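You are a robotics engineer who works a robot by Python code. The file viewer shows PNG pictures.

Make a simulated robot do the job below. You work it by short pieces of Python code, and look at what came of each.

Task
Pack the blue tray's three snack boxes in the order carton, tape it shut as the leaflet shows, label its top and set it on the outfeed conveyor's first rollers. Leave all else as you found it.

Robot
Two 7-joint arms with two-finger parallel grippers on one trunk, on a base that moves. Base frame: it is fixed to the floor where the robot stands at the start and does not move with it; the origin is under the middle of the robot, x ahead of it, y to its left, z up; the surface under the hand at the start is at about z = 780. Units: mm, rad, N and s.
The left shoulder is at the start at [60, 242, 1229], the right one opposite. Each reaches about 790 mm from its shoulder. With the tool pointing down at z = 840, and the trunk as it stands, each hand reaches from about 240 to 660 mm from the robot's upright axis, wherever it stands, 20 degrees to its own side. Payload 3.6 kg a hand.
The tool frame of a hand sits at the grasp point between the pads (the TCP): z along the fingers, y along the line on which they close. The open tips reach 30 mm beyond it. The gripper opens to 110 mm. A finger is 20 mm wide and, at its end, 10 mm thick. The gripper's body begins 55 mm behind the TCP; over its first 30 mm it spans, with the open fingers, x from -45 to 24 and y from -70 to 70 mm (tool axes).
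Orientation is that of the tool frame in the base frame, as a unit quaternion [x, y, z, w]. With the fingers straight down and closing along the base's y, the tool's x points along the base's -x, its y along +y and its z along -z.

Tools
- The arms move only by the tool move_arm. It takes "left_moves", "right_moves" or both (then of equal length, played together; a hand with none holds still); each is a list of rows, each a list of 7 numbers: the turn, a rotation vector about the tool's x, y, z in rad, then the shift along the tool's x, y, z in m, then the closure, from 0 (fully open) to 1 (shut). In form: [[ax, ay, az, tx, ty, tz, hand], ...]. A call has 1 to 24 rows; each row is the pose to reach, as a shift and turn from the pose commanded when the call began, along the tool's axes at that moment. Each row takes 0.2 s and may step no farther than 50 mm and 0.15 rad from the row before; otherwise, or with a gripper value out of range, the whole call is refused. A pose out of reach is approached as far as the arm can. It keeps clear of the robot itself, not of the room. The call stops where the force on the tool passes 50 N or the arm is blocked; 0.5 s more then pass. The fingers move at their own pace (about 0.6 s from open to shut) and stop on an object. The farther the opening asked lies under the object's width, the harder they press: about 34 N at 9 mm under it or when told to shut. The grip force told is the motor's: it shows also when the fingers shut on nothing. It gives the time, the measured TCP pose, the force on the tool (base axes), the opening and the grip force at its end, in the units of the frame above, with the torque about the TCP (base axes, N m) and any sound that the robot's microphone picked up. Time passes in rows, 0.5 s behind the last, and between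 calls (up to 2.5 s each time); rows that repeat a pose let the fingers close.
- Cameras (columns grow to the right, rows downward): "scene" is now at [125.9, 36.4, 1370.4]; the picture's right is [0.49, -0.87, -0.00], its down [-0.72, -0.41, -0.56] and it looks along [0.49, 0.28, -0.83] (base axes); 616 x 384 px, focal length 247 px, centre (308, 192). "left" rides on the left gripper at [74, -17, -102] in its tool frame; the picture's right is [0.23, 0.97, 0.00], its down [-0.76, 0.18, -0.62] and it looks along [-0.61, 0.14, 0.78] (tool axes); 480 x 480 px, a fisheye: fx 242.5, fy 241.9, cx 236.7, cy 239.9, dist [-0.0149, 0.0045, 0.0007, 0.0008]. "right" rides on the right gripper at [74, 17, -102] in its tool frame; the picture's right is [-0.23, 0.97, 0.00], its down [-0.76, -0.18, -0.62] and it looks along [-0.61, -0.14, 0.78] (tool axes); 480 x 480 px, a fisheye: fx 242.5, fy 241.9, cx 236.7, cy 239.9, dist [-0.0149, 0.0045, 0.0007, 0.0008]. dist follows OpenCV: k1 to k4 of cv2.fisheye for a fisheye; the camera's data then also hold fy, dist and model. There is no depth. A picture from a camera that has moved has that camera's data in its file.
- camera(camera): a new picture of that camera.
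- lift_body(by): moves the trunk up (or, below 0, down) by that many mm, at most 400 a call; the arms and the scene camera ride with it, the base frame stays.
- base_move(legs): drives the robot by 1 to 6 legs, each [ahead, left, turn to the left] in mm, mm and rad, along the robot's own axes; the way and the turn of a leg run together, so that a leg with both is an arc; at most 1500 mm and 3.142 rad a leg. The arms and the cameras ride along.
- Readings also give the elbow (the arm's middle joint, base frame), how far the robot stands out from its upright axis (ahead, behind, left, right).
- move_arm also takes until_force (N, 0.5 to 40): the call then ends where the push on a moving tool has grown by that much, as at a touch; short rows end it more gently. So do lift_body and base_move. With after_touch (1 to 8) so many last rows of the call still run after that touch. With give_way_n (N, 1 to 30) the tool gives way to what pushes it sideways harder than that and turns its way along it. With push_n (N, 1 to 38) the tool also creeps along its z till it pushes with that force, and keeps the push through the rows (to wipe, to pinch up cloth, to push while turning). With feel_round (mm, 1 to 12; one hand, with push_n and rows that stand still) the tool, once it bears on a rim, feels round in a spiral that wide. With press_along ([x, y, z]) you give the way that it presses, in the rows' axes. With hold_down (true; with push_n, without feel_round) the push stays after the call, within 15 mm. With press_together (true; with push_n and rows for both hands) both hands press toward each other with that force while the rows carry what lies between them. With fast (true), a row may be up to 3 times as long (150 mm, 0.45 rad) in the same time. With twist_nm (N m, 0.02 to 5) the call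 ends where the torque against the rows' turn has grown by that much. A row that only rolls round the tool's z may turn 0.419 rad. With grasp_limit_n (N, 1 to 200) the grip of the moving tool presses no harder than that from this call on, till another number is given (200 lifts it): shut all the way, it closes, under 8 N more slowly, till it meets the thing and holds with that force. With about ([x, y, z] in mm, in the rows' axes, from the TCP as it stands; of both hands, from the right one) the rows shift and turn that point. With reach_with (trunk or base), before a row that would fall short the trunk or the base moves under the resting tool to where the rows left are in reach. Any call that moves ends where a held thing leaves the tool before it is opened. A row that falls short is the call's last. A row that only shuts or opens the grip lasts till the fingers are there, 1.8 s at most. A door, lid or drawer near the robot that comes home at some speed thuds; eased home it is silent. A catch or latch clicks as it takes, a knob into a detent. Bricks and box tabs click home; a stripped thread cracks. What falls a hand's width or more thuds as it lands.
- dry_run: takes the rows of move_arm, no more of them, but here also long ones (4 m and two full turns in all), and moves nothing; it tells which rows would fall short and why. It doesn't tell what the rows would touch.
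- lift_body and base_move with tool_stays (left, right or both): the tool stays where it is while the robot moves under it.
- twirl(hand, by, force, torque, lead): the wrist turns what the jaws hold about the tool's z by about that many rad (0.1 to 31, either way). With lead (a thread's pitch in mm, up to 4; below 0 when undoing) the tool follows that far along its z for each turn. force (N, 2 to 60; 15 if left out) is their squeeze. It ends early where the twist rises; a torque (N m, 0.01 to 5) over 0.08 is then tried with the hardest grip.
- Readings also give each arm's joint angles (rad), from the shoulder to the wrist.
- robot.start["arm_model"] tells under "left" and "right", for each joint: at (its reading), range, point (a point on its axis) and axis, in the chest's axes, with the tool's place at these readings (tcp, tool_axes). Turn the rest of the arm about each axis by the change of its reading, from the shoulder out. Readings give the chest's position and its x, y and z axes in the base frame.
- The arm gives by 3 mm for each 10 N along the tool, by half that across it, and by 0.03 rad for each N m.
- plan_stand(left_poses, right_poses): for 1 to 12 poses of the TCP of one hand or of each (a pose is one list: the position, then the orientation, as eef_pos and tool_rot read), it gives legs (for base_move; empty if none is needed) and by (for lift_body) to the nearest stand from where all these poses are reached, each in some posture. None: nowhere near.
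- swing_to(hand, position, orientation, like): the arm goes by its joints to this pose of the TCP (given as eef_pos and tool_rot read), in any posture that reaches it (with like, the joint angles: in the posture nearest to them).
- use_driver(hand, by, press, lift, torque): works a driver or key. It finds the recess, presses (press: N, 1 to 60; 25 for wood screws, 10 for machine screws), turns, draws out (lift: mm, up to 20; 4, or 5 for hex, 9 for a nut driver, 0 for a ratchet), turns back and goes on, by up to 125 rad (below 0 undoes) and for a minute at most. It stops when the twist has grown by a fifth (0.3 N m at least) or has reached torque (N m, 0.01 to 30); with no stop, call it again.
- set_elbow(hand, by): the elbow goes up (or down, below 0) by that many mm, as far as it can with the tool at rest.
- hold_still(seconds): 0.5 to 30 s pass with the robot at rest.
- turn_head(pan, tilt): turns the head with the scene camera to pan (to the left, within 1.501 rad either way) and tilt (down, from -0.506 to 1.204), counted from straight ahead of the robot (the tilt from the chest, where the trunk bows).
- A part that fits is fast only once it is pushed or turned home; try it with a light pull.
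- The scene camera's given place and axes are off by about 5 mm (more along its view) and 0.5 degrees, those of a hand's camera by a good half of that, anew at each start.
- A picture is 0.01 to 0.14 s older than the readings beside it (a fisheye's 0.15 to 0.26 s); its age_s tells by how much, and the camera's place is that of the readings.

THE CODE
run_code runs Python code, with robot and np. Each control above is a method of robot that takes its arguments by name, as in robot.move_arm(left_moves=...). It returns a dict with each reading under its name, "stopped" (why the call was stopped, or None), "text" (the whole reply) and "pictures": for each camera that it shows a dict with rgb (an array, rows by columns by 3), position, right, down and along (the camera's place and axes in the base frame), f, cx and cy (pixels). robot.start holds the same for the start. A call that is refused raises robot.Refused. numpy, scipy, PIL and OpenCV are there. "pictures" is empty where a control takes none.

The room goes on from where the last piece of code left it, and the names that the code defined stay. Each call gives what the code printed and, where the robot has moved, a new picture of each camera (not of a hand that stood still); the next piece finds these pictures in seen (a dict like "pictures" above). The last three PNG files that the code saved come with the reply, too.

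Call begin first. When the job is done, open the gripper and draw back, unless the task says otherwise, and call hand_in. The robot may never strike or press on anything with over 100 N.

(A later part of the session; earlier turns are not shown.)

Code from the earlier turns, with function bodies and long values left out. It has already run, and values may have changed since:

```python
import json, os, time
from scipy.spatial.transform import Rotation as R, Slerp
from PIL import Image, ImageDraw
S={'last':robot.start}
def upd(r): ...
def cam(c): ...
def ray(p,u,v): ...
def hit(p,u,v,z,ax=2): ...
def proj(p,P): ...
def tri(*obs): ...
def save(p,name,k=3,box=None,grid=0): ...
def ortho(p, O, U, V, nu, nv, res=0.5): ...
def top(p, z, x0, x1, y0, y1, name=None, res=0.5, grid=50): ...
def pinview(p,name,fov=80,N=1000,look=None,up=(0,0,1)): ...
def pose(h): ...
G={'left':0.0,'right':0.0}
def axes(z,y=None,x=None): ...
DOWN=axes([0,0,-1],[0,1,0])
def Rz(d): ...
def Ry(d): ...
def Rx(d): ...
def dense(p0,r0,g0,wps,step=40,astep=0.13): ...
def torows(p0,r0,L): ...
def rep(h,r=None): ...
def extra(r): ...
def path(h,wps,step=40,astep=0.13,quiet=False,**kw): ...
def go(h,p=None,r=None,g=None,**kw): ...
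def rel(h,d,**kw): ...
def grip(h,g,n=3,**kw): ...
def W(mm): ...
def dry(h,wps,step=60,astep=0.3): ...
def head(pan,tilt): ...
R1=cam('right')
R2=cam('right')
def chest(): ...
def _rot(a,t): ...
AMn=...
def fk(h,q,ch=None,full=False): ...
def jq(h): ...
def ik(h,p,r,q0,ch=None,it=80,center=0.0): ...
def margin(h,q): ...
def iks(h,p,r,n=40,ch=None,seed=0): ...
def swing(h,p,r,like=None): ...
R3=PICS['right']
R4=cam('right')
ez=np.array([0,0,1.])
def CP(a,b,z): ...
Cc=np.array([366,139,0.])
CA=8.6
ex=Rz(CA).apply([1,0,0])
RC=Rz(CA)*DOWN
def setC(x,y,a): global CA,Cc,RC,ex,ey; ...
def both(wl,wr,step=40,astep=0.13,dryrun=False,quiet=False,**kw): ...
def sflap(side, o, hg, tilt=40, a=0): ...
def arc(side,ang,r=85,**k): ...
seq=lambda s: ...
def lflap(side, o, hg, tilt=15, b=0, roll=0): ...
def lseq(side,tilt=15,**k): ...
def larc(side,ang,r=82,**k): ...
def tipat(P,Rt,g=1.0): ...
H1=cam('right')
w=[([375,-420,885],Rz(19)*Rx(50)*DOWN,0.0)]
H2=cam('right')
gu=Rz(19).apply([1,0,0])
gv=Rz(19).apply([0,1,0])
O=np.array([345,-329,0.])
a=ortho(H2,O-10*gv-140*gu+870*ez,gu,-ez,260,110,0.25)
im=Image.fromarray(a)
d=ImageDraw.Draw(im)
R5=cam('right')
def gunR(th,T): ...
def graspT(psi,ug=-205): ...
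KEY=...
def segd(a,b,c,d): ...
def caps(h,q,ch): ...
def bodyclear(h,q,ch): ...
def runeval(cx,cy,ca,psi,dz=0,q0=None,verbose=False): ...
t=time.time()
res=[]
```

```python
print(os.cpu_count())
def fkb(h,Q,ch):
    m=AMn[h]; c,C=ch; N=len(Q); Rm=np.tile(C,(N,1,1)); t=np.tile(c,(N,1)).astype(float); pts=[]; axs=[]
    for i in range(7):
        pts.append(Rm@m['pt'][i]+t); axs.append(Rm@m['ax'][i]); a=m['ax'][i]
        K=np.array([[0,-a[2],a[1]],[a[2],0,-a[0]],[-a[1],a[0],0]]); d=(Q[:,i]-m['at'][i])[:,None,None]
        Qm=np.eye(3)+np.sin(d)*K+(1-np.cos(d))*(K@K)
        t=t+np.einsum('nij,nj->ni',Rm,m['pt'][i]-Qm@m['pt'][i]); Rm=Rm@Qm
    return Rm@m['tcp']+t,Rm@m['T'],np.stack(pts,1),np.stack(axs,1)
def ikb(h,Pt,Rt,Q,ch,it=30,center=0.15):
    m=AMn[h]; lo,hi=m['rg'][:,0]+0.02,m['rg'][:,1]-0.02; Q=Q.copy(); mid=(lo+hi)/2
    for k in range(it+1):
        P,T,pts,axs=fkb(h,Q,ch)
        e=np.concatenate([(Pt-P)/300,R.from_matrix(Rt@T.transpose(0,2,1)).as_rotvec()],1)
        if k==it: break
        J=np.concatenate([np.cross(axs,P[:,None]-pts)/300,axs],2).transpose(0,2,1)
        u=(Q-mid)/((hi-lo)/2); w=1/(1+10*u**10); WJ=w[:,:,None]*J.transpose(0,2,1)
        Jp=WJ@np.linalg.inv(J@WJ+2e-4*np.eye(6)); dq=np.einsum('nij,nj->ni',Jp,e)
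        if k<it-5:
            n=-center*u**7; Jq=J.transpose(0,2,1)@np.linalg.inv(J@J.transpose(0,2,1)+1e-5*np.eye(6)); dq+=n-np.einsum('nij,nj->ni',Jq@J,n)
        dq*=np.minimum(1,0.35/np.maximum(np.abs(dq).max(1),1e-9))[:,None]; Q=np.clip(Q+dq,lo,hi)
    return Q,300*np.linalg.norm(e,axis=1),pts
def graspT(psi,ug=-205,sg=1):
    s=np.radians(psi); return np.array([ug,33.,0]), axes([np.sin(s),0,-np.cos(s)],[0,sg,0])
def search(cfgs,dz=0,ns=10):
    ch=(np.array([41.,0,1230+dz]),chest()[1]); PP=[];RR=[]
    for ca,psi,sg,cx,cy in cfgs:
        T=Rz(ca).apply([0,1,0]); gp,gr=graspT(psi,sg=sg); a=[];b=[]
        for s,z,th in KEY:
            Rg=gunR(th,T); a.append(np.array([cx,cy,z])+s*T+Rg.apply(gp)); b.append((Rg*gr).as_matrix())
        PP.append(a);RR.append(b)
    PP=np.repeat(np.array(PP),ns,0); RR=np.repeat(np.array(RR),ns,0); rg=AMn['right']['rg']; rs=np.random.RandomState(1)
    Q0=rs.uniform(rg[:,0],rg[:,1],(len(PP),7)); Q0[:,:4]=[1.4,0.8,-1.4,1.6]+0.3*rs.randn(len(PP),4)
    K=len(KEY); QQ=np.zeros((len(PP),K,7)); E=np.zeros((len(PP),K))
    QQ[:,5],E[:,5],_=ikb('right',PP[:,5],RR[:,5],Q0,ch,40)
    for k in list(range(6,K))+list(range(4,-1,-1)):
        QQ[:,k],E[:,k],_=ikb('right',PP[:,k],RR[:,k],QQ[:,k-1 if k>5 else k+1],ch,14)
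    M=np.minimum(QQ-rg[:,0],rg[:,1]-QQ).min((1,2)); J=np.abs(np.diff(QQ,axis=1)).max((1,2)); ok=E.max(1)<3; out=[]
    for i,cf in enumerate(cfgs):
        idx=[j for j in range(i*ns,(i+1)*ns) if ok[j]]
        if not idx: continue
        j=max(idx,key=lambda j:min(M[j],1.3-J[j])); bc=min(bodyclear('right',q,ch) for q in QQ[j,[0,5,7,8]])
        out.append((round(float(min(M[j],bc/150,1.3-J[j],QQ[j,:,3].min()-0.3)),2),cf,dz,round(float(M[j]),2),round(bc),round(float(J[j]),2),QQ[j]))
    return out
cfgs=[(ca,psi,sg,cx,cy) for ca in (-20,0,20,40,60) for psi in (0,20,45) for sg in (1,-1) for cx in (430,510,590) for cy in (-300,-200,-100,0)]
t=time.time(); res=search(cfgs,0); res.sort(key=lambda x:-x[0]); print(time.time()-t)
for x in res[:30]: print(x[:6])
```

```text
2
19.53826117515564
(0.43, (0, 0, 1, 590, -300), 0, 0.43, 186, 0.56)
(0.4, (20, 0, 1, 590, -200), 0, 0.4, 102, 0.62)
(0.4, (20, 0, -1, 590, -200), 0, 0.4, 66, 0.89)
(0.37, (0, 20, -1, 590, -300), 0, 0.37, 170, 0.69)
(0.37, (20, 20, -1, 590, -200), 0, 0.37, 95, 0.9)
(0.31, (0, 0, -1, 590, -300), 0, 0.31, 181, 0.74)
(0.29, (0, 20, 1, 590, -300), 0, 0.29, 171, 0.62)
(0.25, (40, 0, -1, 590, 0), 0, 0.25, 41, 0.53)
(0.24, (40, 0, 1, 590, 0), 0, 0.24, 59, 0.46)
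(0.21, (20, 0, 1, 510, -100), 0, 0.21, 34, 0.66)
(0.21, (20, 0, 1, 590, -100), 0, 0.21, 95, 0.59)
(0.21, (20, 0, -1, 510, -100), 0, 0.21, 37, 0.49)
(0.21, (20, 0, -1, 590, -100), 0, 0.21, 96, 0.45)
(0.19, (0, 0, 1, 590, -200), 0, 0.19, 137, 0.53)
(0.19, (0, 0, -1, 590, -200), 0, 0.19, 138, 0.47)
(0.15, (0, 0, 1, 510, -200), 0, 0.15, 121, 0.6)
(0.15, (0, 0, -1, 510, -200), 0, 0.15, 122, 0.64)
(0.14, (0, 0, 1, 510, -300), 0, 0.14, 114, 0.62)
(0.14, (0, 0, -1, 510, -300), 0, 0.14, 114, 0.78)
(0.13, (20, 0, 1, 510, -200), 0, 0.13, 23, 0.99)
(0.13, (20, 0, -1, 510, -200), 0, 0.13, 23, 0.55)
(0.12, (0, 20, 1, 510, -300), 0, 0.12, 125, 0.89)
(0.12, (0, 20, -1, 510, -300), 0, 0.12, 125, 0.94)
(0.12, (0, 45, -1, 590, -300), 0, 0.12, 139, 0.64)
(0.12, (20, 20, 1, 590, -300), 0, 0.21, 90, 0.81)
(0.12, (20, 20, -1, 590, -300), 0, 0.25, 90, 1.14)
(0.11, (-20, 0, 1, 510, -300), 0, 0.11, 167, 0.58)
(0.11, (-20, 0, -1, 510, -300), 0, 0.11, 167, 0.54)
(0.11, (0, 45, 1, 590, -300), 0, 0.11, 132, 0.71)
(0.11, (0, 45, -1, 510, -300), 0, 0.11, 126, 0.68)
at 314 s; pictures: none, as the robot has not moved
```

```python
for x in res:
    if x[1] in [(20,20,-1,590,-200),(0,45,-1,590,-300),(20,0,1,510,-100)]: print(x[:6]); print(x[6])
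cfgs=[(ca,psi,sg,cx,cy) for ca in (10,25,40) for psi in (25,40) for sg in (1,-1) for cx in (450,510,570) for cy in (-350,-250,-150,-50)]
res2=[]
for dz in (-100,100,200): res2+=search(cfgs,dz)
res2.sort(key=lambda x:-x[0])
for x in res2[:30]: print(x[:6])
```

```text
(0.37, (20, 20, -1, 590, -200), 0, 0.37, 95, 0.9)
[[ 1.006  0.953 -0.774  1.098  2.149 -0.631 -0.569]
 [ 1.04   1.007 -0.907  1.196  2.148 -0.517 -0.532]
 [ 1.24   1.081 -1.067  1.263  2.111 -0.544 -0.349]
 [ 1.344  1.135 -1.206  1.433  1.814 -0.454 -0.087]
 [ 1.185  1.084 -1.035  1.854  0.914 -0.713  0.776]
 [ 1.147  0.812 -1.062  2.117  0.63  -1.304  1.066]
 [ 1.129  0.377 -1.254  2.098  0.473 -1.863  1.125]
 [ 1.082 -0.019 -1.45   1.816  0.325 -2.109  1.096]
 [ 1.01  -0.035 -1.578  1.66   0.179 -1.987  1.191]
 [ 1.016  0.262 -1.346  1.982  0.306 -1.764  1.346]]
(0.21, (20, 0, 1, 510, -100), 0, 0.21, 34, 0.66)
[[ 0.475  1.012 -0.539  1.722  2.109  0.077  2.208]
 [ 0.527  1.05  -0.654  1.776  2.137  0.186  2.158]
 [ 0.854  1.216 -0.958  1.877  2.388  0.298  2.054]
 [ 0.976  1.228 -1.072  1.98   2.556  0.42   1.768]
 [ 0.968  1.032 -1.094  2.222  2.628  0.864  1.139]
 [ 0.909  0.615 -1.143  2.299  2.399  1.337  0.477]
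 [ 0.895  0.176 -1.352  2.115  2.046  1.642  0.007]
 [ 0.854 -0.183 -1.516  1.744  1.854  1.721 -0.2  ]
 [ 0.756 -0.19  -1.594  1.548  1.771  1.602  0.029]
 [ 0.775  0.042 -1.457  1.879  1.876  1.562  0.386]]
(0.12, (0, 45, -1, 590, -300), 0, 0.12, 139, 0.64)
[[ 0.754  0.799  0.137  1.232  1.441 -1.584  0.213]
 [ 0.723  0.783  0.135  1.307  1.426 -1.593  0.276]
 [ 0.854  0.831  0.087  1.321  1.5   -1.735  0.395]
 [ 0.859  0.821  0.039  1.463  1.447 -1.794  0.51 ]
 [ 0.87   0.692 -0.149  1.789  1.274 -1.992  0.845]
 [ 0.97   0.413 -0.458  1.899  1.05  -2.351  1.123]
 [ 1.057  0.082 -0.811  1.673  0.789 -2.563  1.271]
 [ 1.198 -0.249 -1.135  1.127  0.672 -2.502  1.356]
 [ 1.2   -0.28  -1.359  0.937  0.703 -2.292  1.443]
 [ 1.083  0.092 -1.005  1.575  0.833 -2.3    1.5  ]]
(0.4, (10, 40, -1, 570, -350), -100, 0.41, 127, 0.58)
(0.29, (10, 25, -1, 570, -250), -100, 0.29, 113, 0.43)
(0.28, (10, 25, 1, 570, -350), -100, 0.28, 104, 0.57)
(0.28, (10, 25, -1, 570, -350), -100, 0.28, 113, 0.69)
(0.28, (10, 25, 1, 570, -250), 100, 0.28, 121, 0.71)
(0.28, (10, 25, -1, 570, -250), 100, 0.28, 117, 0.7)
(0.24, (10, 25, 1, 570, -250), -100, 0.24, 113, 0.69)
(0.24, (25, 25, -1, 570, -150), 100, 0.24, 44, 0.98)
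(0.23, (25, 25, 1, 570, -150), 100, 0.23, 58, 1.05)
(0.22, (25, 40, -1, 570, -250), -100, 0.22, 41, 0.68)
(0.22, (10, 25, 1, 510, -350), 100, 0.22, 77, 0.9)
(0.22, (10, 25, -1, 510, -350), 100, 0.22, 77, 0.88)
(0.22, (10, 25, 1, 510, -250), 200, 0.22, 56, 0.7)
(0.22, (10, 25, -1, 510, -250), 200, 0.22, 48, 0.67)
(0.21, (10, 25, 1, 510, -250), 100, 0.21, 83, 0.82)
(0.21, (10, 25, -1, 510, -250), 100, 0.21, 85, 0.82)
(0.19, (10, 40, 1, 570, -350), -100, 0.19, 107, 0.59)
(0.19, (25, 25, -1, 570, -150), -100, 0.19, 37, 0.46)
(0.18, (25, 25, 1, 570, -250), -100, 0.18, 35, 0.62)
(0.18, (25, 25, -1, 570, -250), -100, 0.18, 35, 0.8)
(0.18, (10, 25, 1, 570, -350), 100, 0.26, 136, 0.75)
(0.18, (10, 25, -1, 570, -350), 100, 0.31, 136, 0.77)
(0.18, (10, 40, -1, 510, -250), 100, 0.18, 58, 0.7)
(0.16, (10, 25, 1, 450, -250), 200, 0.25, 24, 0.87)
(0.14, (10, 40, 1, 510, -350), -100, 0.14, 68, 0.66)
(0.14, (10, 40, 1, 570, -250), 100, 0.14, 93, 0.84)
(0.14, (10, 40, -1, 570, -250), 100, 0.14, 121, 0.78)
(0.14, (25, 25, 1, 510, -150), 100, 0.21, 21, 0.79)
(0.13, (10, 40, 1, 570, -250), -100, 0.13, 122, 0.64)
(0.13, (10, 40, -1, 570, -250), -100, 0.13, 122, 0.73)
at 314 s; pictures: none, as the robot has not moved
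```

```python
KEY2=[(-195,850,100,0),(-172,850,100,0),(-172,910,100,0),(-160,923,95,0),(-80,923,88,0),(-20,923,80,0),(-20,923,80,.33),(-20,923,80,.66),(-20,923,80,1),(40,923,66,1),(100,923,52,1),(160,923,36,1),(172,850,36,1),(180,840,65,1)]
def search2(cfgs,dz=0,ns=8,k0=5):
    ch=(np.array([41.,0,1230+dz]),chest()[1]); PP=[];RR=[]
    for ca,psi,sg,cx,cy,dx,dy in cfgs:
        T=Rz(ca).apply([0,1,0]); gp,gr=graspT(psi,sg=sg); a=[];b=[]
        for s,z,th,f in KEY2:
            Rg=gunR(th,T); a.append(np.array([cx+f*dx,cy+f*dy,z])+s*T+Rg.apply(gp)); b.append((Rg*gr).as_matrix())
        PP.append(a);RR.append(b)
    PP=np.repeat(np.array(PP),ns,0); RR=np.repeat(np.array(RR),ns,0); rg=AMn['right']['rg']; rs=np.random.RandomState(1)
    Q0=rs.uniform(rg[:,0],rg[:,1],(len(PP),7)); Q0[:,:4]=[1.4,0.8,-1.4,1.6]+0.3*rs.randn(len(PP),4)
    K=len(KEY2); QQ=np.zeros((len(PP),K,7)); E=np.zeros((len(PP),K))
    QQ[:,k0],E[:,k0],_=ikb('right',PP[:,k0],RR[:,k0],Q0,ch,35)
    for k in list(range(k0+1,K))+list(range(k0-1,-1,-1)):
        QQ[:,k],E[:,k],_=ikb('right',PP[:,k],RR[:,k],QQ[:,k-1 if k>k0 else k+1],ch,11)
    M=np.minimum(QQ-rg[:,0],rg[:,1]-QQ).min((1,2)); J=np.abs(np.diff(QQ,axis=1)).max((1,2)); ok=E.max(1)<3; out=[]
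    for i,cf in enumerate(cfgs):
        idx=[j for j in range(i*ns,(i+1)*ns) if ok[j]]
        if not idx: continue
        j=max(idx,key=lambda j:min(M[j],1.1-J[j])); bc=min(bodyclear('right',q,ch) for q in QQ[j,[0,5,11,12]])
        out.append((round(float(min(M[j],bc/150,1.1-J[j],QQ[j,:,3].min()-0.3)),2),cf,dz,round(float(M[j]),2),round(bc),round(float(J[j]),2),QQ[j]))
    return out
cfgs=[(ca,35,sg,cx,cy,dx,dy) for ca in (35,50,65,80) for sg in (1,-1) for cx in (400,460) for cy in (-100,0) for dx in (150,250,330) for dy in (-200,-100,0)]
t=time.time(); res3=search2(cfgs,0)+search2(cfgs,-80); res3.sort(key=lambda x:-x[0]); print(time.time()-t)
for x in res3[:40]: print(x[:6])
```

```text
25.704248905181885
(0.35, (50, 35, -1, 460, 0, 250, -100), -80, 0.35, 86, 0.7)
(0.31, (50, 35, -1, 460, 0, 250, -100), 0, 0.31, 97, 0.73)
(0.31, (35, 35, -1, 460, 0, 250, -200), -80, 0.31, 108, 0.68)
(0.29, (50, 35, -1, 460, 0, 250, -200), 0, 0.29, 100, 0.75)
(0.26, (35, 35, -1, 460, 0, 150, -200), 0, 0.26, 46, 0.61)
(0.26, (35, 35, -1, 460, 0, 250, -200), 0, 0.26, 104, 0.51)
(0.26, (50, 35, -1, 460, -100, 250, 0), -80, 0.26, 86, 0.75)
(0.24, (35, 35, -1, 460, 0, 150, -200), -80, 0.29, 36, 0.61)
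(0.23, (65, 35, -1, 460, 0, 250, 0), 0, 0.36, 67, 0.87)
(0.23, (35, 35, 1, 460, 0, 150, -200), -80, 0.23, 36, 0.61)
(0.23, (50, 35, -1, 460, -100, 250, -100), -80, 0.23, 86, 0.77)
(0.23, (50, 35, -1, 460, 0, 250, -200), -80, 0.23, 86, 0.75)
(0.21, (50, 35, -1, 460, -100, 250, -100), 0, 0.21, 100, 0.67)
(0.21, (50, 35, -1, 460, -100, 250, 0), 0, 0.21, 97, 0.81)
(0.2, (65, 35, -1, 460, 0, 250, -100), 0, 0.2, 81, 0.87)
(0.19, (50, 35, -1, 460, 0, 250, 0), 0, 0.19, 96, 0.56)
(0.18, (35, 35, -1, 460, -100, 150, -100), -80, 0.18, 36, 0.61)
(0.18, (35, 35, -1, 460, -100, 250, -200), -80, 0.18, 124, 0.75)
(0.18, (35, 35, -1, 460, -100, 250, -100), -80, 0.18, 124, 0.72)
(0.18, (35, 35, -1, 460, 0, 250, -100), -80, 0.18, 108, 0.45)
(0.18, (50, 35, -1, 460, 0, 250, 0), -80, 0.18, 89, 0.58)
(0.17, (35, 35, -1, 460, 0, 250, -100), 0, 0.17, 105, 0.45)
(0.16, (35, 35, 1, 460, 0, 150, -100), 0, 0.16, 68, 0.35)
(0.16, (35, 35, -1, 460, 0, 150, -100), 0, 0.16, 70, 0.41)
(0.15, (50, 35, -1, 400, 0, 250, -100), -80, 0.15, 28, 0.72)
(0.15, (50, 35, -1, 400, 0, 330, -200), -80, 0.15, 77, 0.89)
(0.15, (50, 35, -1, 400, 0, 330, -100), -80, 0.15, 77, 0.76)
(0.15, (50, 35, -1, 400, 0, 330, 0), -80, 0.15, 77, 0.86)
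(0.15, (65, 35, -1, 460, 0, 250, -100), -80, 0.15, 65, 0.93)
(0.13, (35, 35, 1, 460, 0, 150, -200), 0, 0.13, 46, 0.7)
(0.13, (35, 35, -1, 460, -100, 150, -200), 0, 0.13, 52, 0.82)
(0.13, (35, 35, -1, 460, -100, 150, -100), 0, 0.13, 46, 0.68)
(0.13, (35, 35, -1, 460, -100, 150, 0), 0, 0.13, 66, 0.39)
(0.13, (35, 35, -1, 460, -100, 250, -100), 0, 0.13, 122, 0.93)
(0.13, (35, 35, 1, 400, 0, 250, -200), -80, 0.13, 49, 0.49)
(0.13, (35, 35, 1, 400, 0, 250, -100), -80, 0.13, 49, 0.46)
(0.13, (35, 35, 1, 460, 0, 150, -100), -80, 0.13, 40, 0.42)
(0.13, (35, 35, -1, 400, 0, 250, -200), -80, 0.13, 49, 0.68)
(0.13, (35, 35, -1, 400, 0, 250, -100), -80, 0.13, 49, 0.47)
(0.13, (35, 35, -1, 400, 0, 330, -200), -80, 0.13, 49, 0.67)
at 314 s; pictures: none, as the robot has not moved
```

```python
LA=head(1.5,0.75); LB=head(-1.5,0.75)
a=top(LA,0,-1500,1500,0,2500,None,res=4,grid=500); b=top(LB,0,-1500,1500,-3000,0,None,res=4,grid=500)
im=Image.new('RGB',(a.width+b.width,a.height)); im.paste(a,(0,0)); im.paste(b,(a.width,0)); im.save('a.png')
save(LA,'b.png',2); save(LB,'c.png',2)
```

```text
at 323 s; pictures: scene, a.png, b.png, c.png
```

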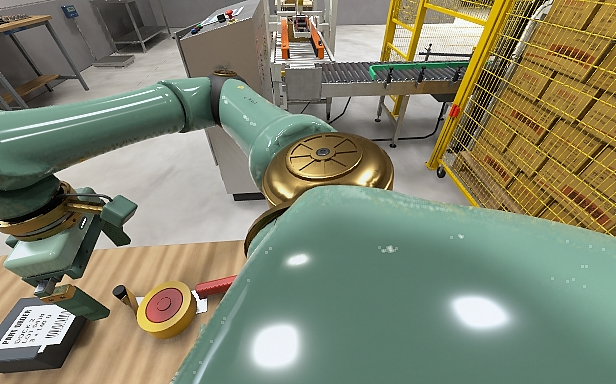

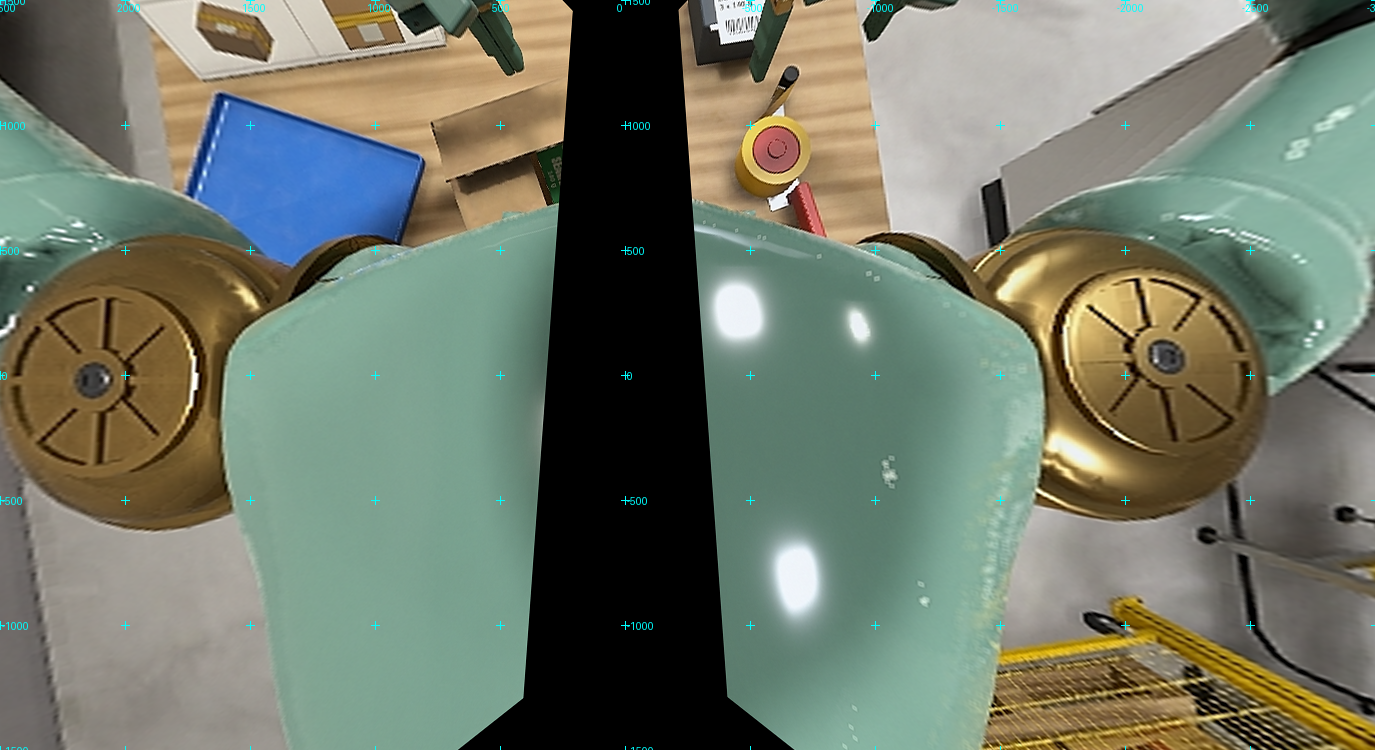

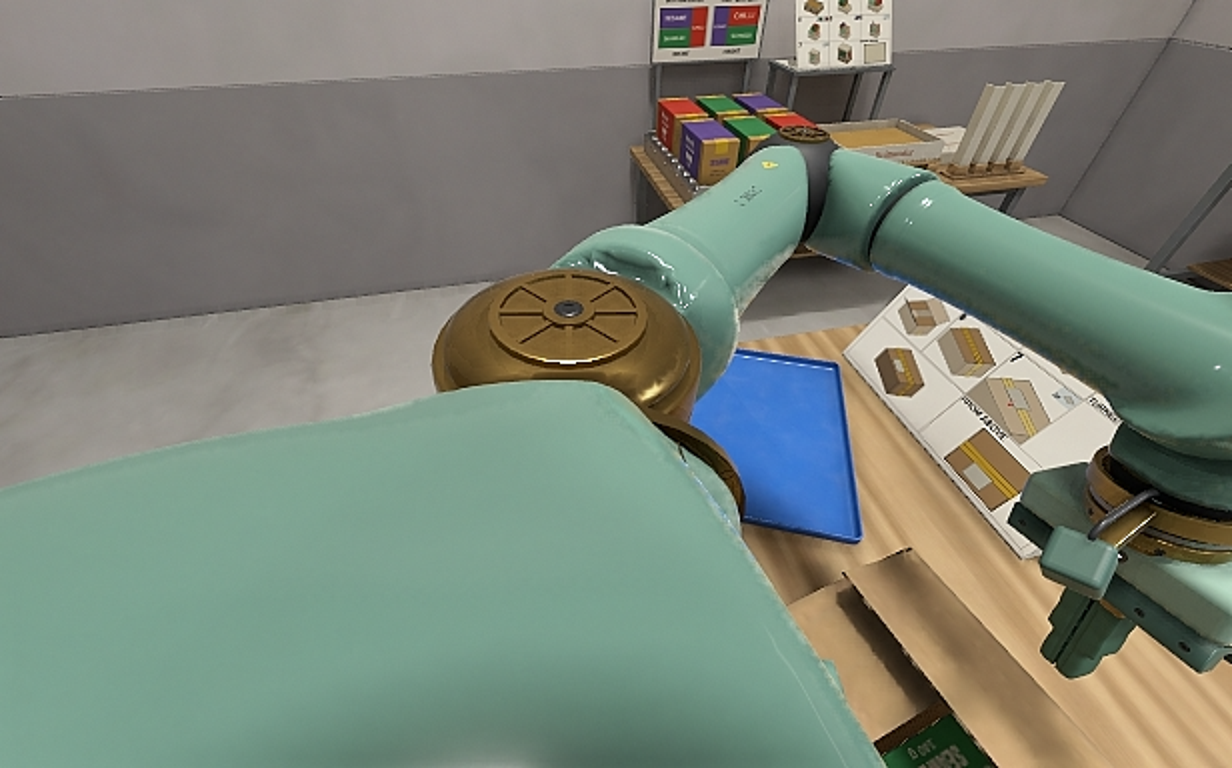

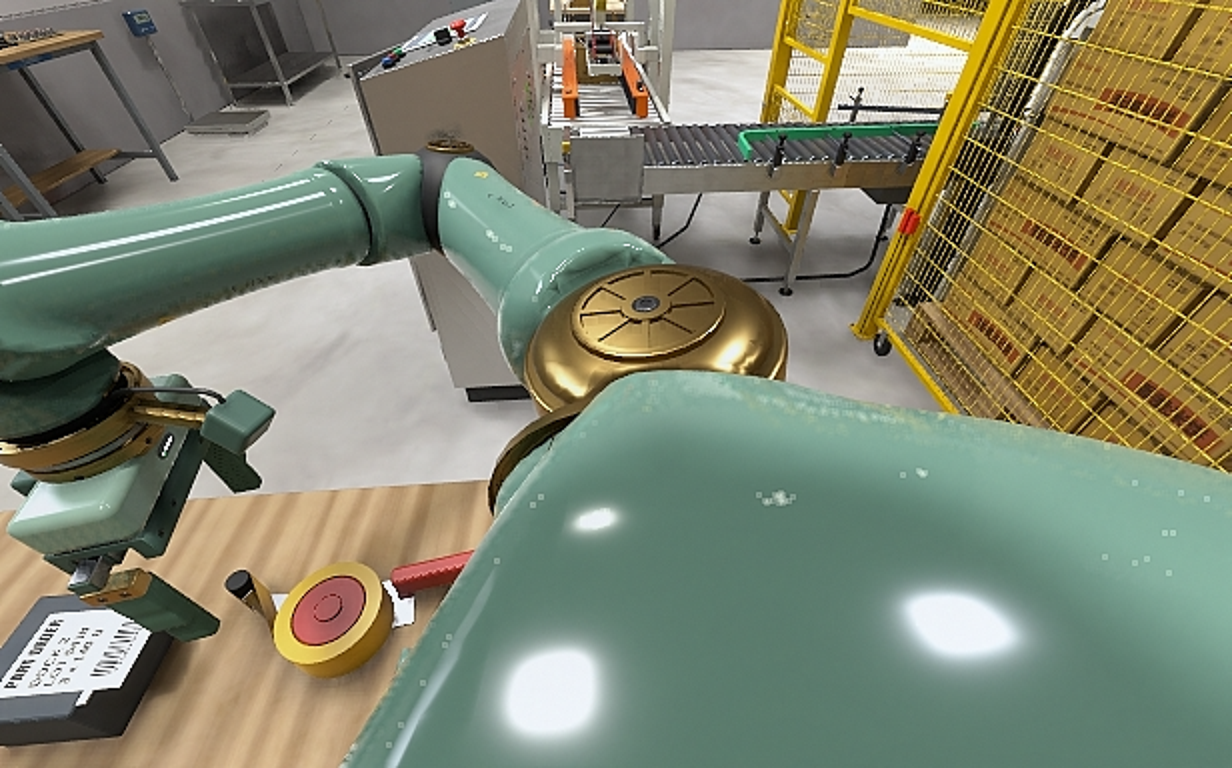

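```python
def basepose(): return np.array(S['last']['robot x, y, heading'],float)
def drive(x,y,hd,**kw):
    b=basepose(); hd=np.radians(hd); dt=(hd-b[2]+np.pi)%(2*np.pi)-np.pi
    d=R.from_euler('z',-b[2]).apply([x-b[0],y-b[1],0])[:2]
    if abs(dt)>1e-4:
        A=np.array([[np.sin(dt),-(1-np.cos(dt))],[1-np.cos(dt),np.sin(dt)]])/dt; d=np.linalg.solve(A,d)
    r=upd(robot.base_move(legs=[[float(d[0]),float(d[1]),float(dt)]],**kw)); extra(r); print('base',basepose(),r['stopped']); return r
r=go('left',[400,260,1080],RC)
r=drive(-200,60,0)
p=head(0.1,0.85); save(p,'a.png',2.5); top(p,908,100,560,-100,380,'b.png',res=0.5)
rep('left'); rep('right')
```

```text
> left joints allow a turn about the tool's z of: [5.585, -1.047]
left pos [ 399.2  260.7 1079.1] z [-0.002 -0.011 -1.   ] y [-0.32   0.947 -0.009] F [0.7, 0.5, 0.2] T [0.01, 0.01, 0.0] w 0.2 gf 0.1 stop: None
base [-205.      58.5     -0.001] None
left pos [ 196.5  322.5 1080.6] z [-0.005 -0.007 -1.   ] y [-0.324  0.946 -0.005] F [0.1, 1.0, 0.4] T [-0.02, 0.01, 0.0] w 0.2 gf 0.0 stop: None
right pos [ 179.  -188.2 1058.6] z [-0.003 -0.009 -1.   ] y [-0.331  0.944 -0.007] F [0.5, 0.6, 0.4] T [-0.01, 0.02, -0.03] w 109.6 gf 0.0 stop: None
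at 331 s; pictures: scene, right, left, a.png, b.png
```

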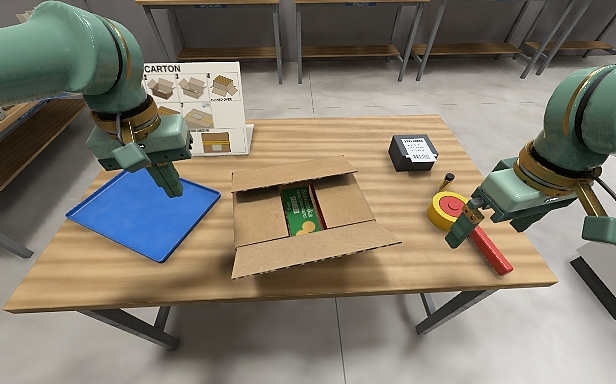

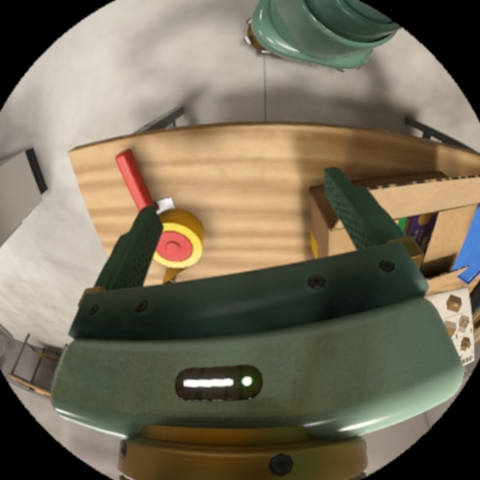

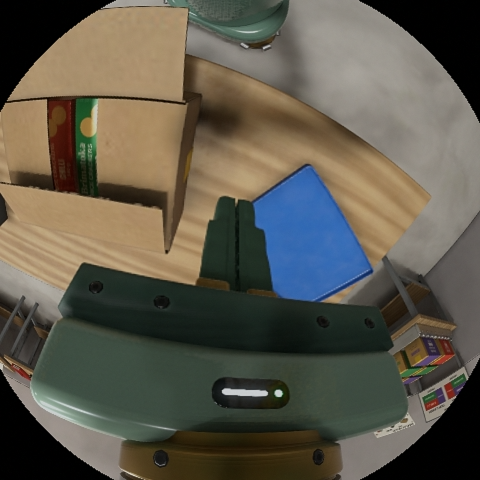

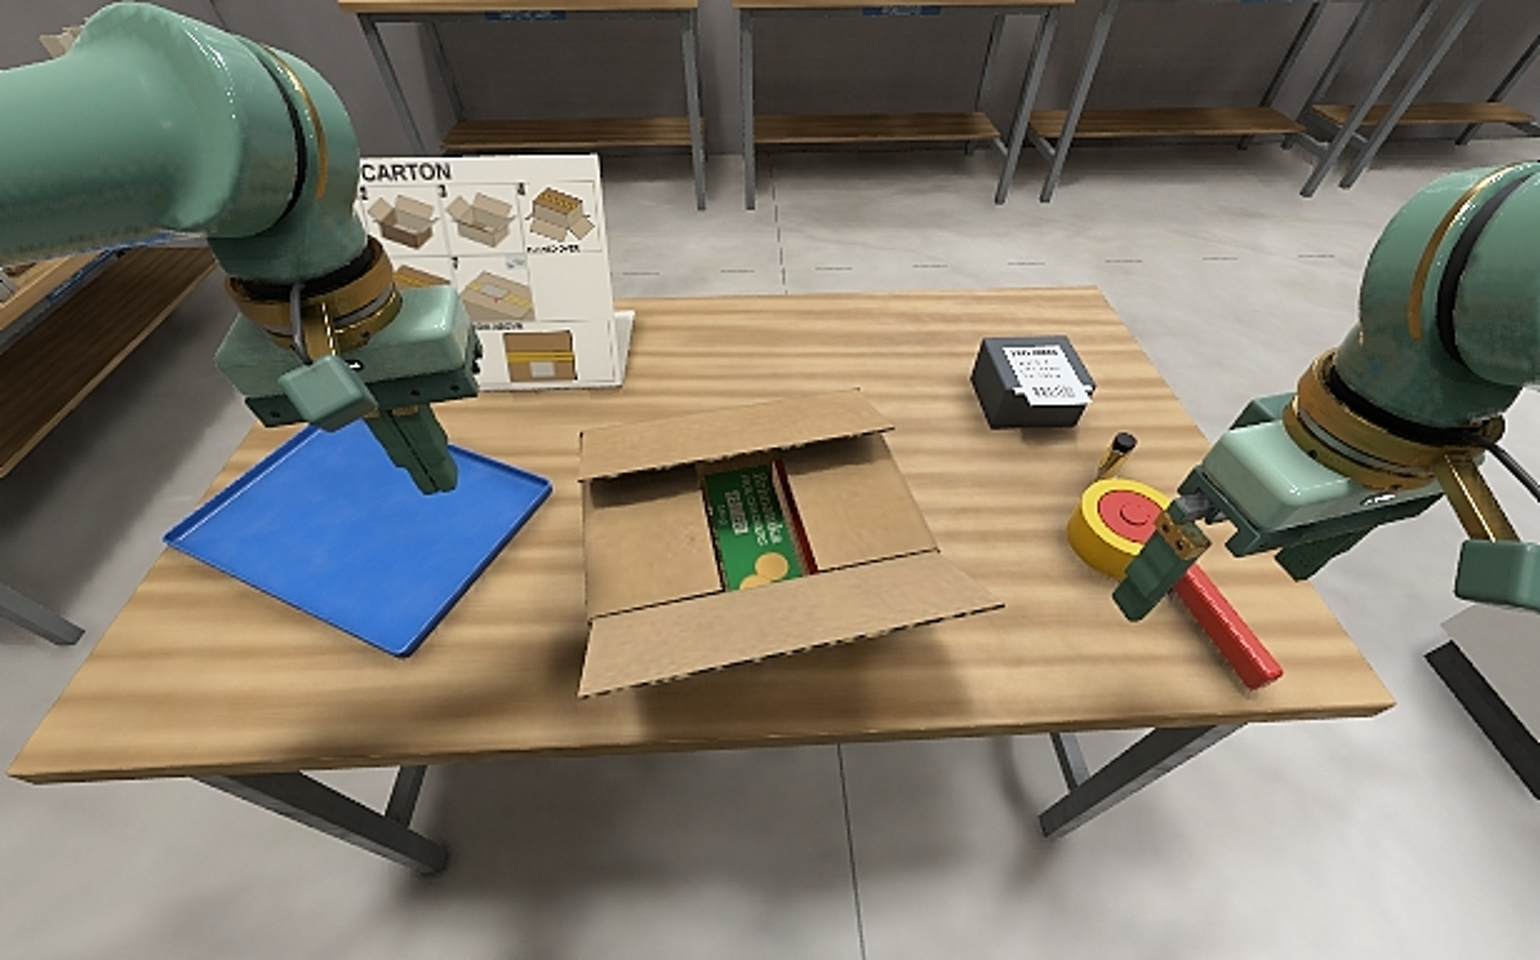

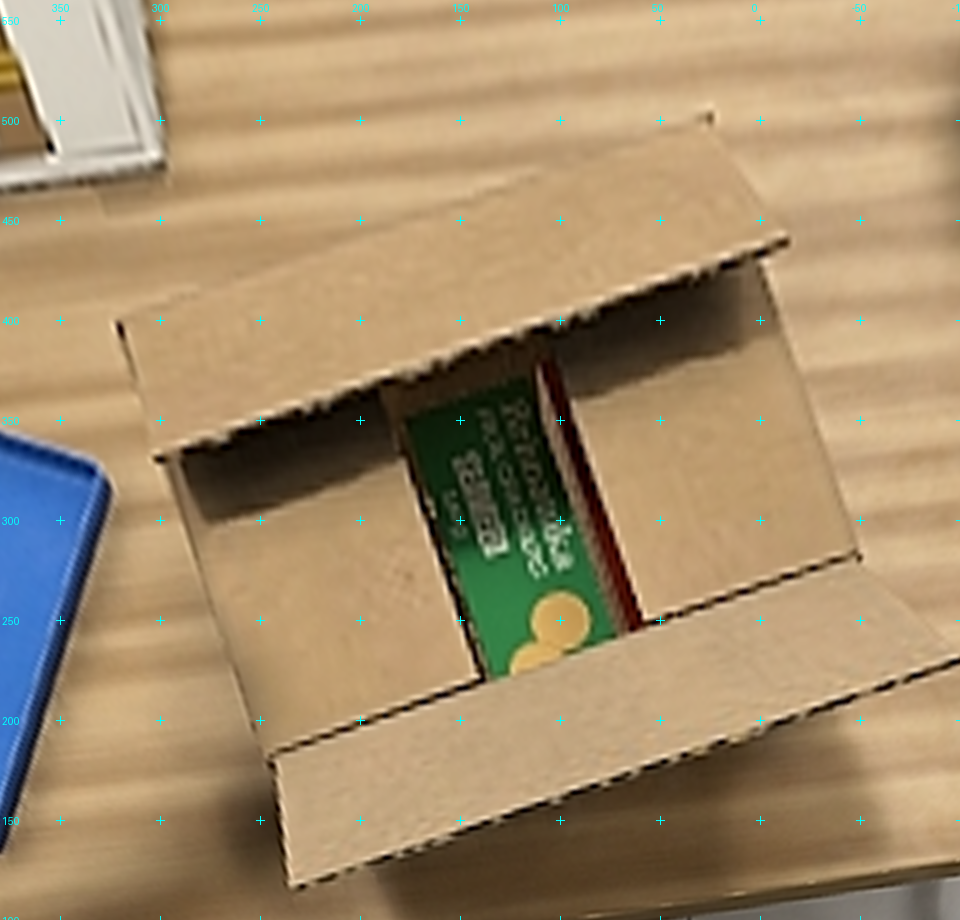

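```python
def press(h,n,rows=8,d=(0,0,-1),hold=True):
    r=upd(robot.move_arm(**{h+'_moves':[[0,0,0,0,0,0,float(G[h])]]*rows},push_n=n,press_along=[float(v) for v in pose(h)[1].inv().apply(d)],hold_down=hold)); extra(r); rep(h,r); return r
Rh=Rz(CA)*Rx(-25)*DOWN
wl=[tipat(CP(62,45,985),Rh),tipat(CP(60,45,945),Rh)]
q=lseq(-1,b=-40,roll=-15)
dry('left',wl+[tipat(CP(55,45,905),Rh)]); dry('right',q+[larc(-1,a,b=-40,roll=-15) for a in (0,30,60,85)])
r=path('left',wl)
r=path('left',[tipat(CP(54,45,905),Rh)],step=5,until_force=10)
r=press('left',22)
r=path('right',[(None,None,1.0),(q[0][0]+30*ez,q[0][1])]+q[:2])
print(jq('left'),jq('right'))
```

```text
every row is in reach
every row is in reach
   > left joints allow a turn about the tool's z of: [4.538, -2.269]
left pos [374.5 209.4 972.7] z [ 0.14  -0.4   -0.906] y [-0.296  0.856 -0.424] F [0.9, -0.2, -0.2] T [0.01, 0.0, 0.03] w 0.2 gf 0.1 stop: None
   > left joints allow a turn about the tool's z of: [4.363, -2.269]
   > stopped in row 9 (left hand): the force on the tool changed by as much as was asked; the commanded pose now lies on the row's line, as far along as the tool got
left pos [371.  205.4 940.9] z [ 0.137 -0.399 -0.907] y [-0.289  0.859 -0.422] F [-1.7, 0.7, 4.1] T [-0.01, 0.04, 0.01] w 0.1 gf 0.0 stop: stopped in row 9 (left hand): the force on the tool changed by as much as was asked; the commanded pose now lies on the row's line, as far along as the tool got
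   > left joints allow a turn about the tool's z of: [4.363, -2.269]
left pos [371.4 206.4 938.7] z [ 0.145 -0.403 -0.904] y [-0.287  0.857 -0.428] F [-0.8, 4.6, 21.4] T [0.04, 0.03, -0.06] w 0.0 gf 0.1 stop: None
   > right joints allow a turn about the tool's z of: [1.047, -4.887]
right pos [125.8  11.1 954.7] z [ 0.165  0.323 -0.932] y [-0.312  0.913  0.261] F [0.2, -0.8, 0.3] T [-0.03, -0.02, 0.01] w 0.2 gf 26.4 stop: None
[ 1.37   0.62  -1.419  1.396  1.902 -1.295  1.389] [ 1.141  0.609 -1.384  2.361  1.504 -1.768  1.913]
at 346 s; pictures: scene, right, left
```

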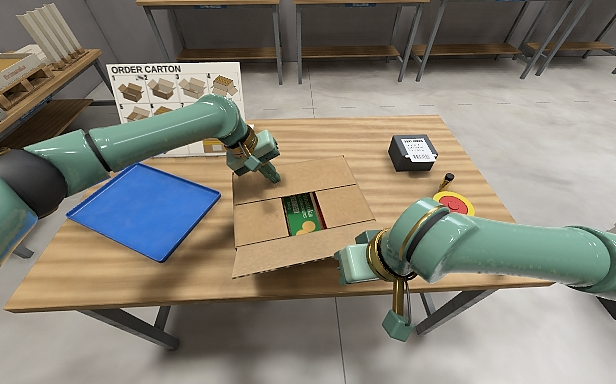

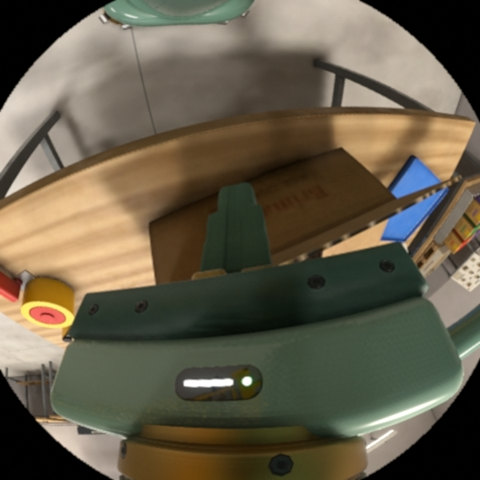

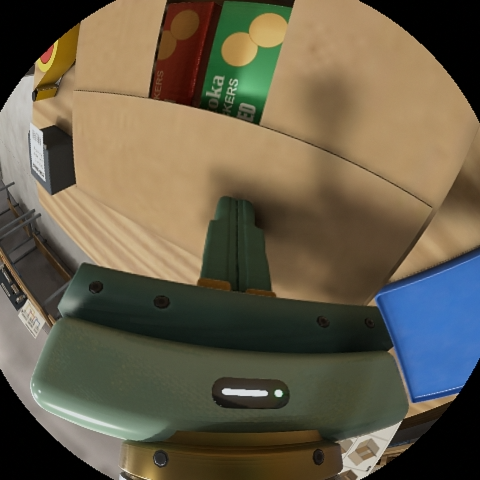

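```python
r=path('right',q[2:]+[larc(-1,a,b=-40,roll=-15) for a in (-5,10)],step=10,until_force=8)
p=cam('scene'); save(p,'a.png',2)
if not r['stopped']:
    r=path('right',[larc(-1,a,b=-40,roll=-15,tilt=t,r=78) for a,t in ((25,15),(40,12),(55,8),(70,4),(82,0),(93,0))],step=8,until_force=10)
rep('left')
```

```text
> right joints allow a turn about the tool's z of: [1.396, -4.712]
right pos [ 254.6   55.5 1019.7] z [ 0.163  0.324 -0.932] y [-0.312  0.913  0.263] F [-1.3, -1.0, 0.4] T [-0.05, 0.03, 0.03] w 0.2 gf 26.5 stop: None
   > right joints allow a turn about the tool's z of: [1.92, -4.189]
   > stopped in row 17 (right hand): the force on the tool changed by as much as was asked; the commanded pose now lies on the row's line, as far along as the tool got
right pos [321.1  78.2 940.4] z [-0.083  0.241 -0.967] y [-0.317  0.913  0.255] F [-0.8, 0.2, 3.3] T [0.01, 0.01, 0.0] w 0.2 gf 25.9 stop: stopped in row 17 (right hand): the force on the tool changed by as much as was asked; the commanded pose now lies on the row's line, as far along as the tool got
left pos [371.4 206.1 938.6] z [ 0.145 -0.405 -0.903] y [-0.285  0.856 -0.431] F [-0.5, 2.7, 22.2] T [0.02, 0.01, 0.0] w 0.0 gf 0.0 stop: stopped in row 17 (right hand): the force on the tool changed by as much as was asked; the commanded pose now lies on the row's line, as far along as the tool got
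at 362 s; pictures: scene, right, a.png
```

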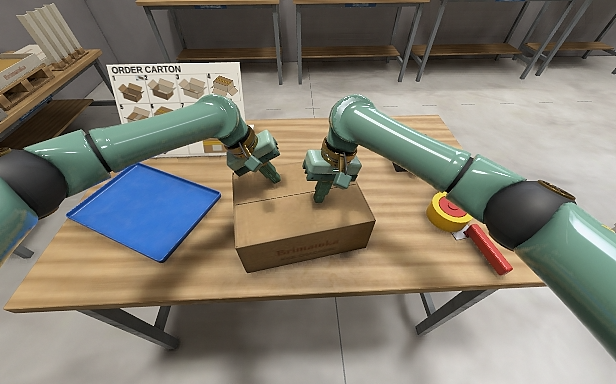

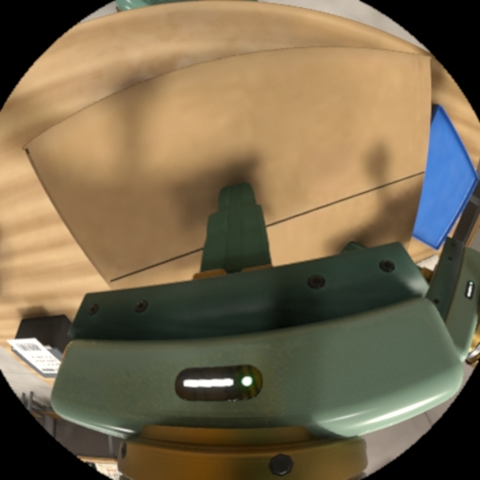

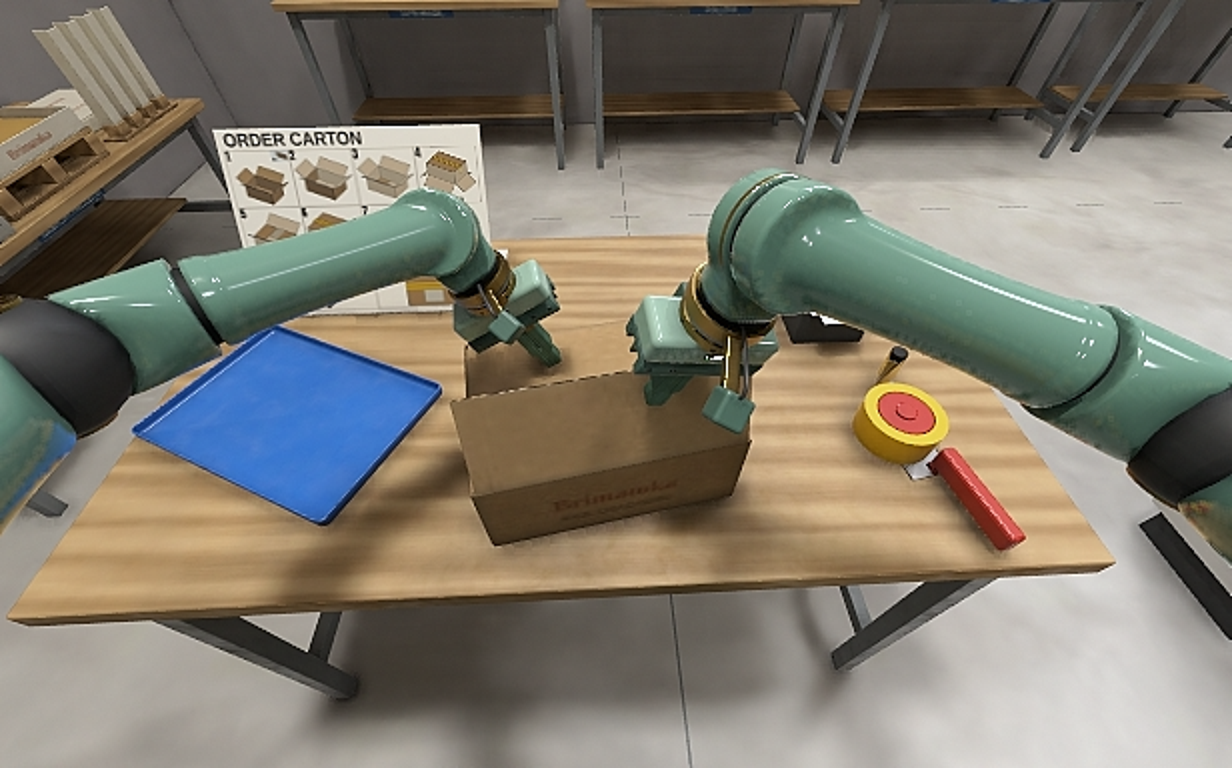

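```python
r=press('right',12); r=upd(robot.hold_still(seconds=4))
pl,rl=pose('left'); pr,rr=pose('right')
r=both([(pl+[0,0,30]+5*ex,),(pl+[0,0,90]+5*ex,),([260,300,1050],Rz(10)*Rx(-15)*DOWN)],[(pr+[0,0,30]-5*ex,),(pr+[0,0,90]-5*ex,),([260,-80,1050],Rz(10)*Rx(15)*DOWN)])
r=drive(-95,130,0)
RL=Rz(CA-10)*Rx(-20)*DOWN; RR_=Rz(CA-10)*Rx(20)*DOWN
r=both([tipat(CP(45,125,985),RL),tipat(CP(45,125,945),RL)],[tipat(CP(-45,-125,985),RR_),tipat(CP(-45,-125,945),RR_)])
r=both([tipat(CP(41,125,913),RL)],[tipat(CP(-41,-125,913),RR_)],step=6,until_force=10)
p=head(0.0,1.0)
```

```text
> right joints allow a turn about the tool's z of: [1.92, -4.189]
right pos [321.1  77.7 939.6] z [-0.079  0.244 -0.967] y [-0.318  0.913  0.257] F [-2.3, -0.8, 11.9] T [-0.03, 0.05, 0.05] w 0.2 gf 26.6 stop: None
   > left joints allow a turn about the tool's z of: [5.236, -1.571]
   > right joints allow a turn about the tool's z of: [2.269, -5.061]
left pos [ 260.4  298.9 1040.5] z [ 0.034 -0.246 -0.969] y [-0.172  0.953 -0.248] F [-0.3, -0.4, -0.8] T [0.02, 0.0, 0.0] w 0.4 gf 0.0 stop: None
right pos [ 260.3  -80.1 1044.7] z [-0.05   0.249 -0.967] y [-0.166  0.953  0.253] F [0.3, -0.2, -0.2] T [0.01, 0.05, 0.02] w 0.2 gf 26.4 stop: None
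base [-92.1   134.6     0.005] None
   > left joints allow a turn about the tool's z of: [4.887, -1.396]
   > right joints allow a turn about the tool's z of: [1.571, -4.887]
left pos [338.7 276.7 971.7] z [ 0.054 -0.337 -0.94 ] y [-0.146  0.928 -0.342] F [0.5, 0.2, 0.6] T [0.0, 0.04, 0.01] w 0.4 gf 0.0 stop: None
right pos [337.5  -7.5 972.4] z [-0.055  0.334 -0.941] y [-0.144  0.93   0.338] F [-0.4, 0.4, 0.7] T [-0.03, -0.02, -0.02] w 0.2 gf 26.4 stop: None
   > left joints allow a turn about the tool's z of: [4.712, -1.396]
   > right joints allow a turn about the tool's z of: [1.745, -4.887]
left pos [333.7 275.3 944. ] z [ 0.056 -0.337 -0.94 ] y [-0.148  0.928 -0.342] F [1.7, -1.1, 2.1] T [-0.04, -0.03, 0.0] w 0.0 gf 0.0 stop: None
right pos [339.1  -8.2 944. ] z [-0.054  0.345 -0.937] y [-0.142  0.926  0.35 ] F [-0.3, 1.2, 1.6] T [0.03, -0.06, 0.01] w 0.2 gf 26.4 stop: None
at 381 s; pictures: scene, right, left
```

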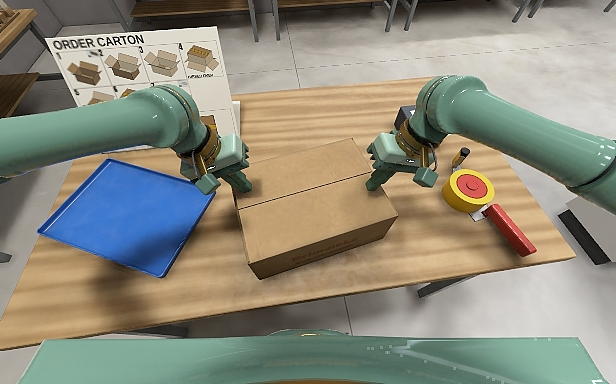

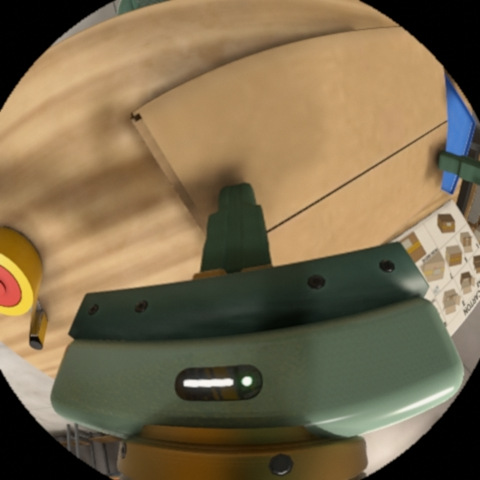

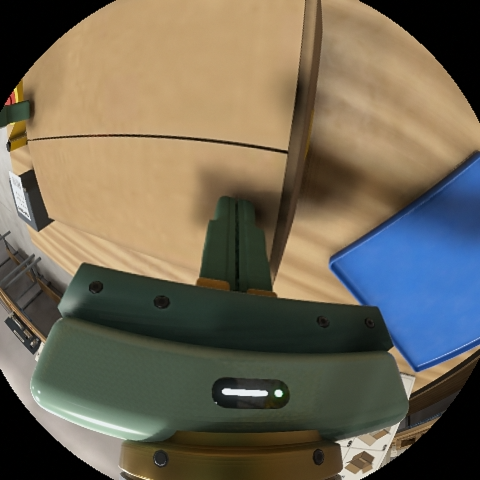

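```python
r=upd(robot.move_arm(left_moves=[[0,0,0,0,0,0,1.0]]*6,right_moves=[[0,0,0,0,0,0,1.0]]*6,push_n=13)); extra(r); rep('left',r); rep('right',r)
pl,rl=pose('left'); pr,rr=pose('right'); C0=Cc.copy(); C1=np.array([372,112,0.]); wl=[];wr=[]
tl=pl+30*rl.apply([0,0,1]); tr=pr+30*rr.apply([0,0,1])
for t in np.linspace(0,1,17)[1:]:
    Q=Rz(27*t); c=C0+(C1-C0)*t
    wl.append((c+Q.apply(pl-C0),Q*rl)); wr.append((c+Q.apply(pr-C0),Q*rr))
both(wl[-1:],wr[-1:],dryrun=True)
r=both(wl,wr,push_n=13)
p=cam('scene'); top(p,910,120,620,-120,380,'a.png',res=0.5)
```

```text
> left joints allow a turn about the tool's z of: [4.712, -1.396]
   > right joints allow a turn about the tool's z of: [1.745, -4.538]
left pos [333.3 274.9 940. ] z [ 0.06  -0.329 -0.942] y [-0.149  0.93  -0.335] F [0.3, 5.9, 11.7] T [0.17, -0.02, 0.0] w 0.5 gf 1.1 stop: None
right pos [339.9  -6.9 939.9] z [-0.048  0.338 -0.94 ] y [-0.145  0.929  0.341] F [2.3, -6.2, 12.5] T [-0.19, -0.05, 0.06] w 0.2 gf 26.0 stop: None
every row is in reach
   > left joints allow a turn about the tool's z of: [5.585, -0.524]
   > right joints allow a turn about the tool's z of: [2.793, -4.014]
left pos [304.6 237.3 940.5] z [ 0.205 -0.273 -0.94 ] y [-0.544  0.766 -0.342] F [4.8, 7.6, 10.2] T [0.24, -0.1, 0.07] w 0.0 gf 0.0 stop: None
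right pos [434.3  -9.4 939.2] z [-0.204  0.284 -0.937] y [-0.551  0.758  0.349] F [-9.4, -4.1, 15.7] T [-0.12, 0.29, 0.08] w 0.2 gf 26.7 stop: None
at 389 s; pictures: scene, right, left, a.png
```

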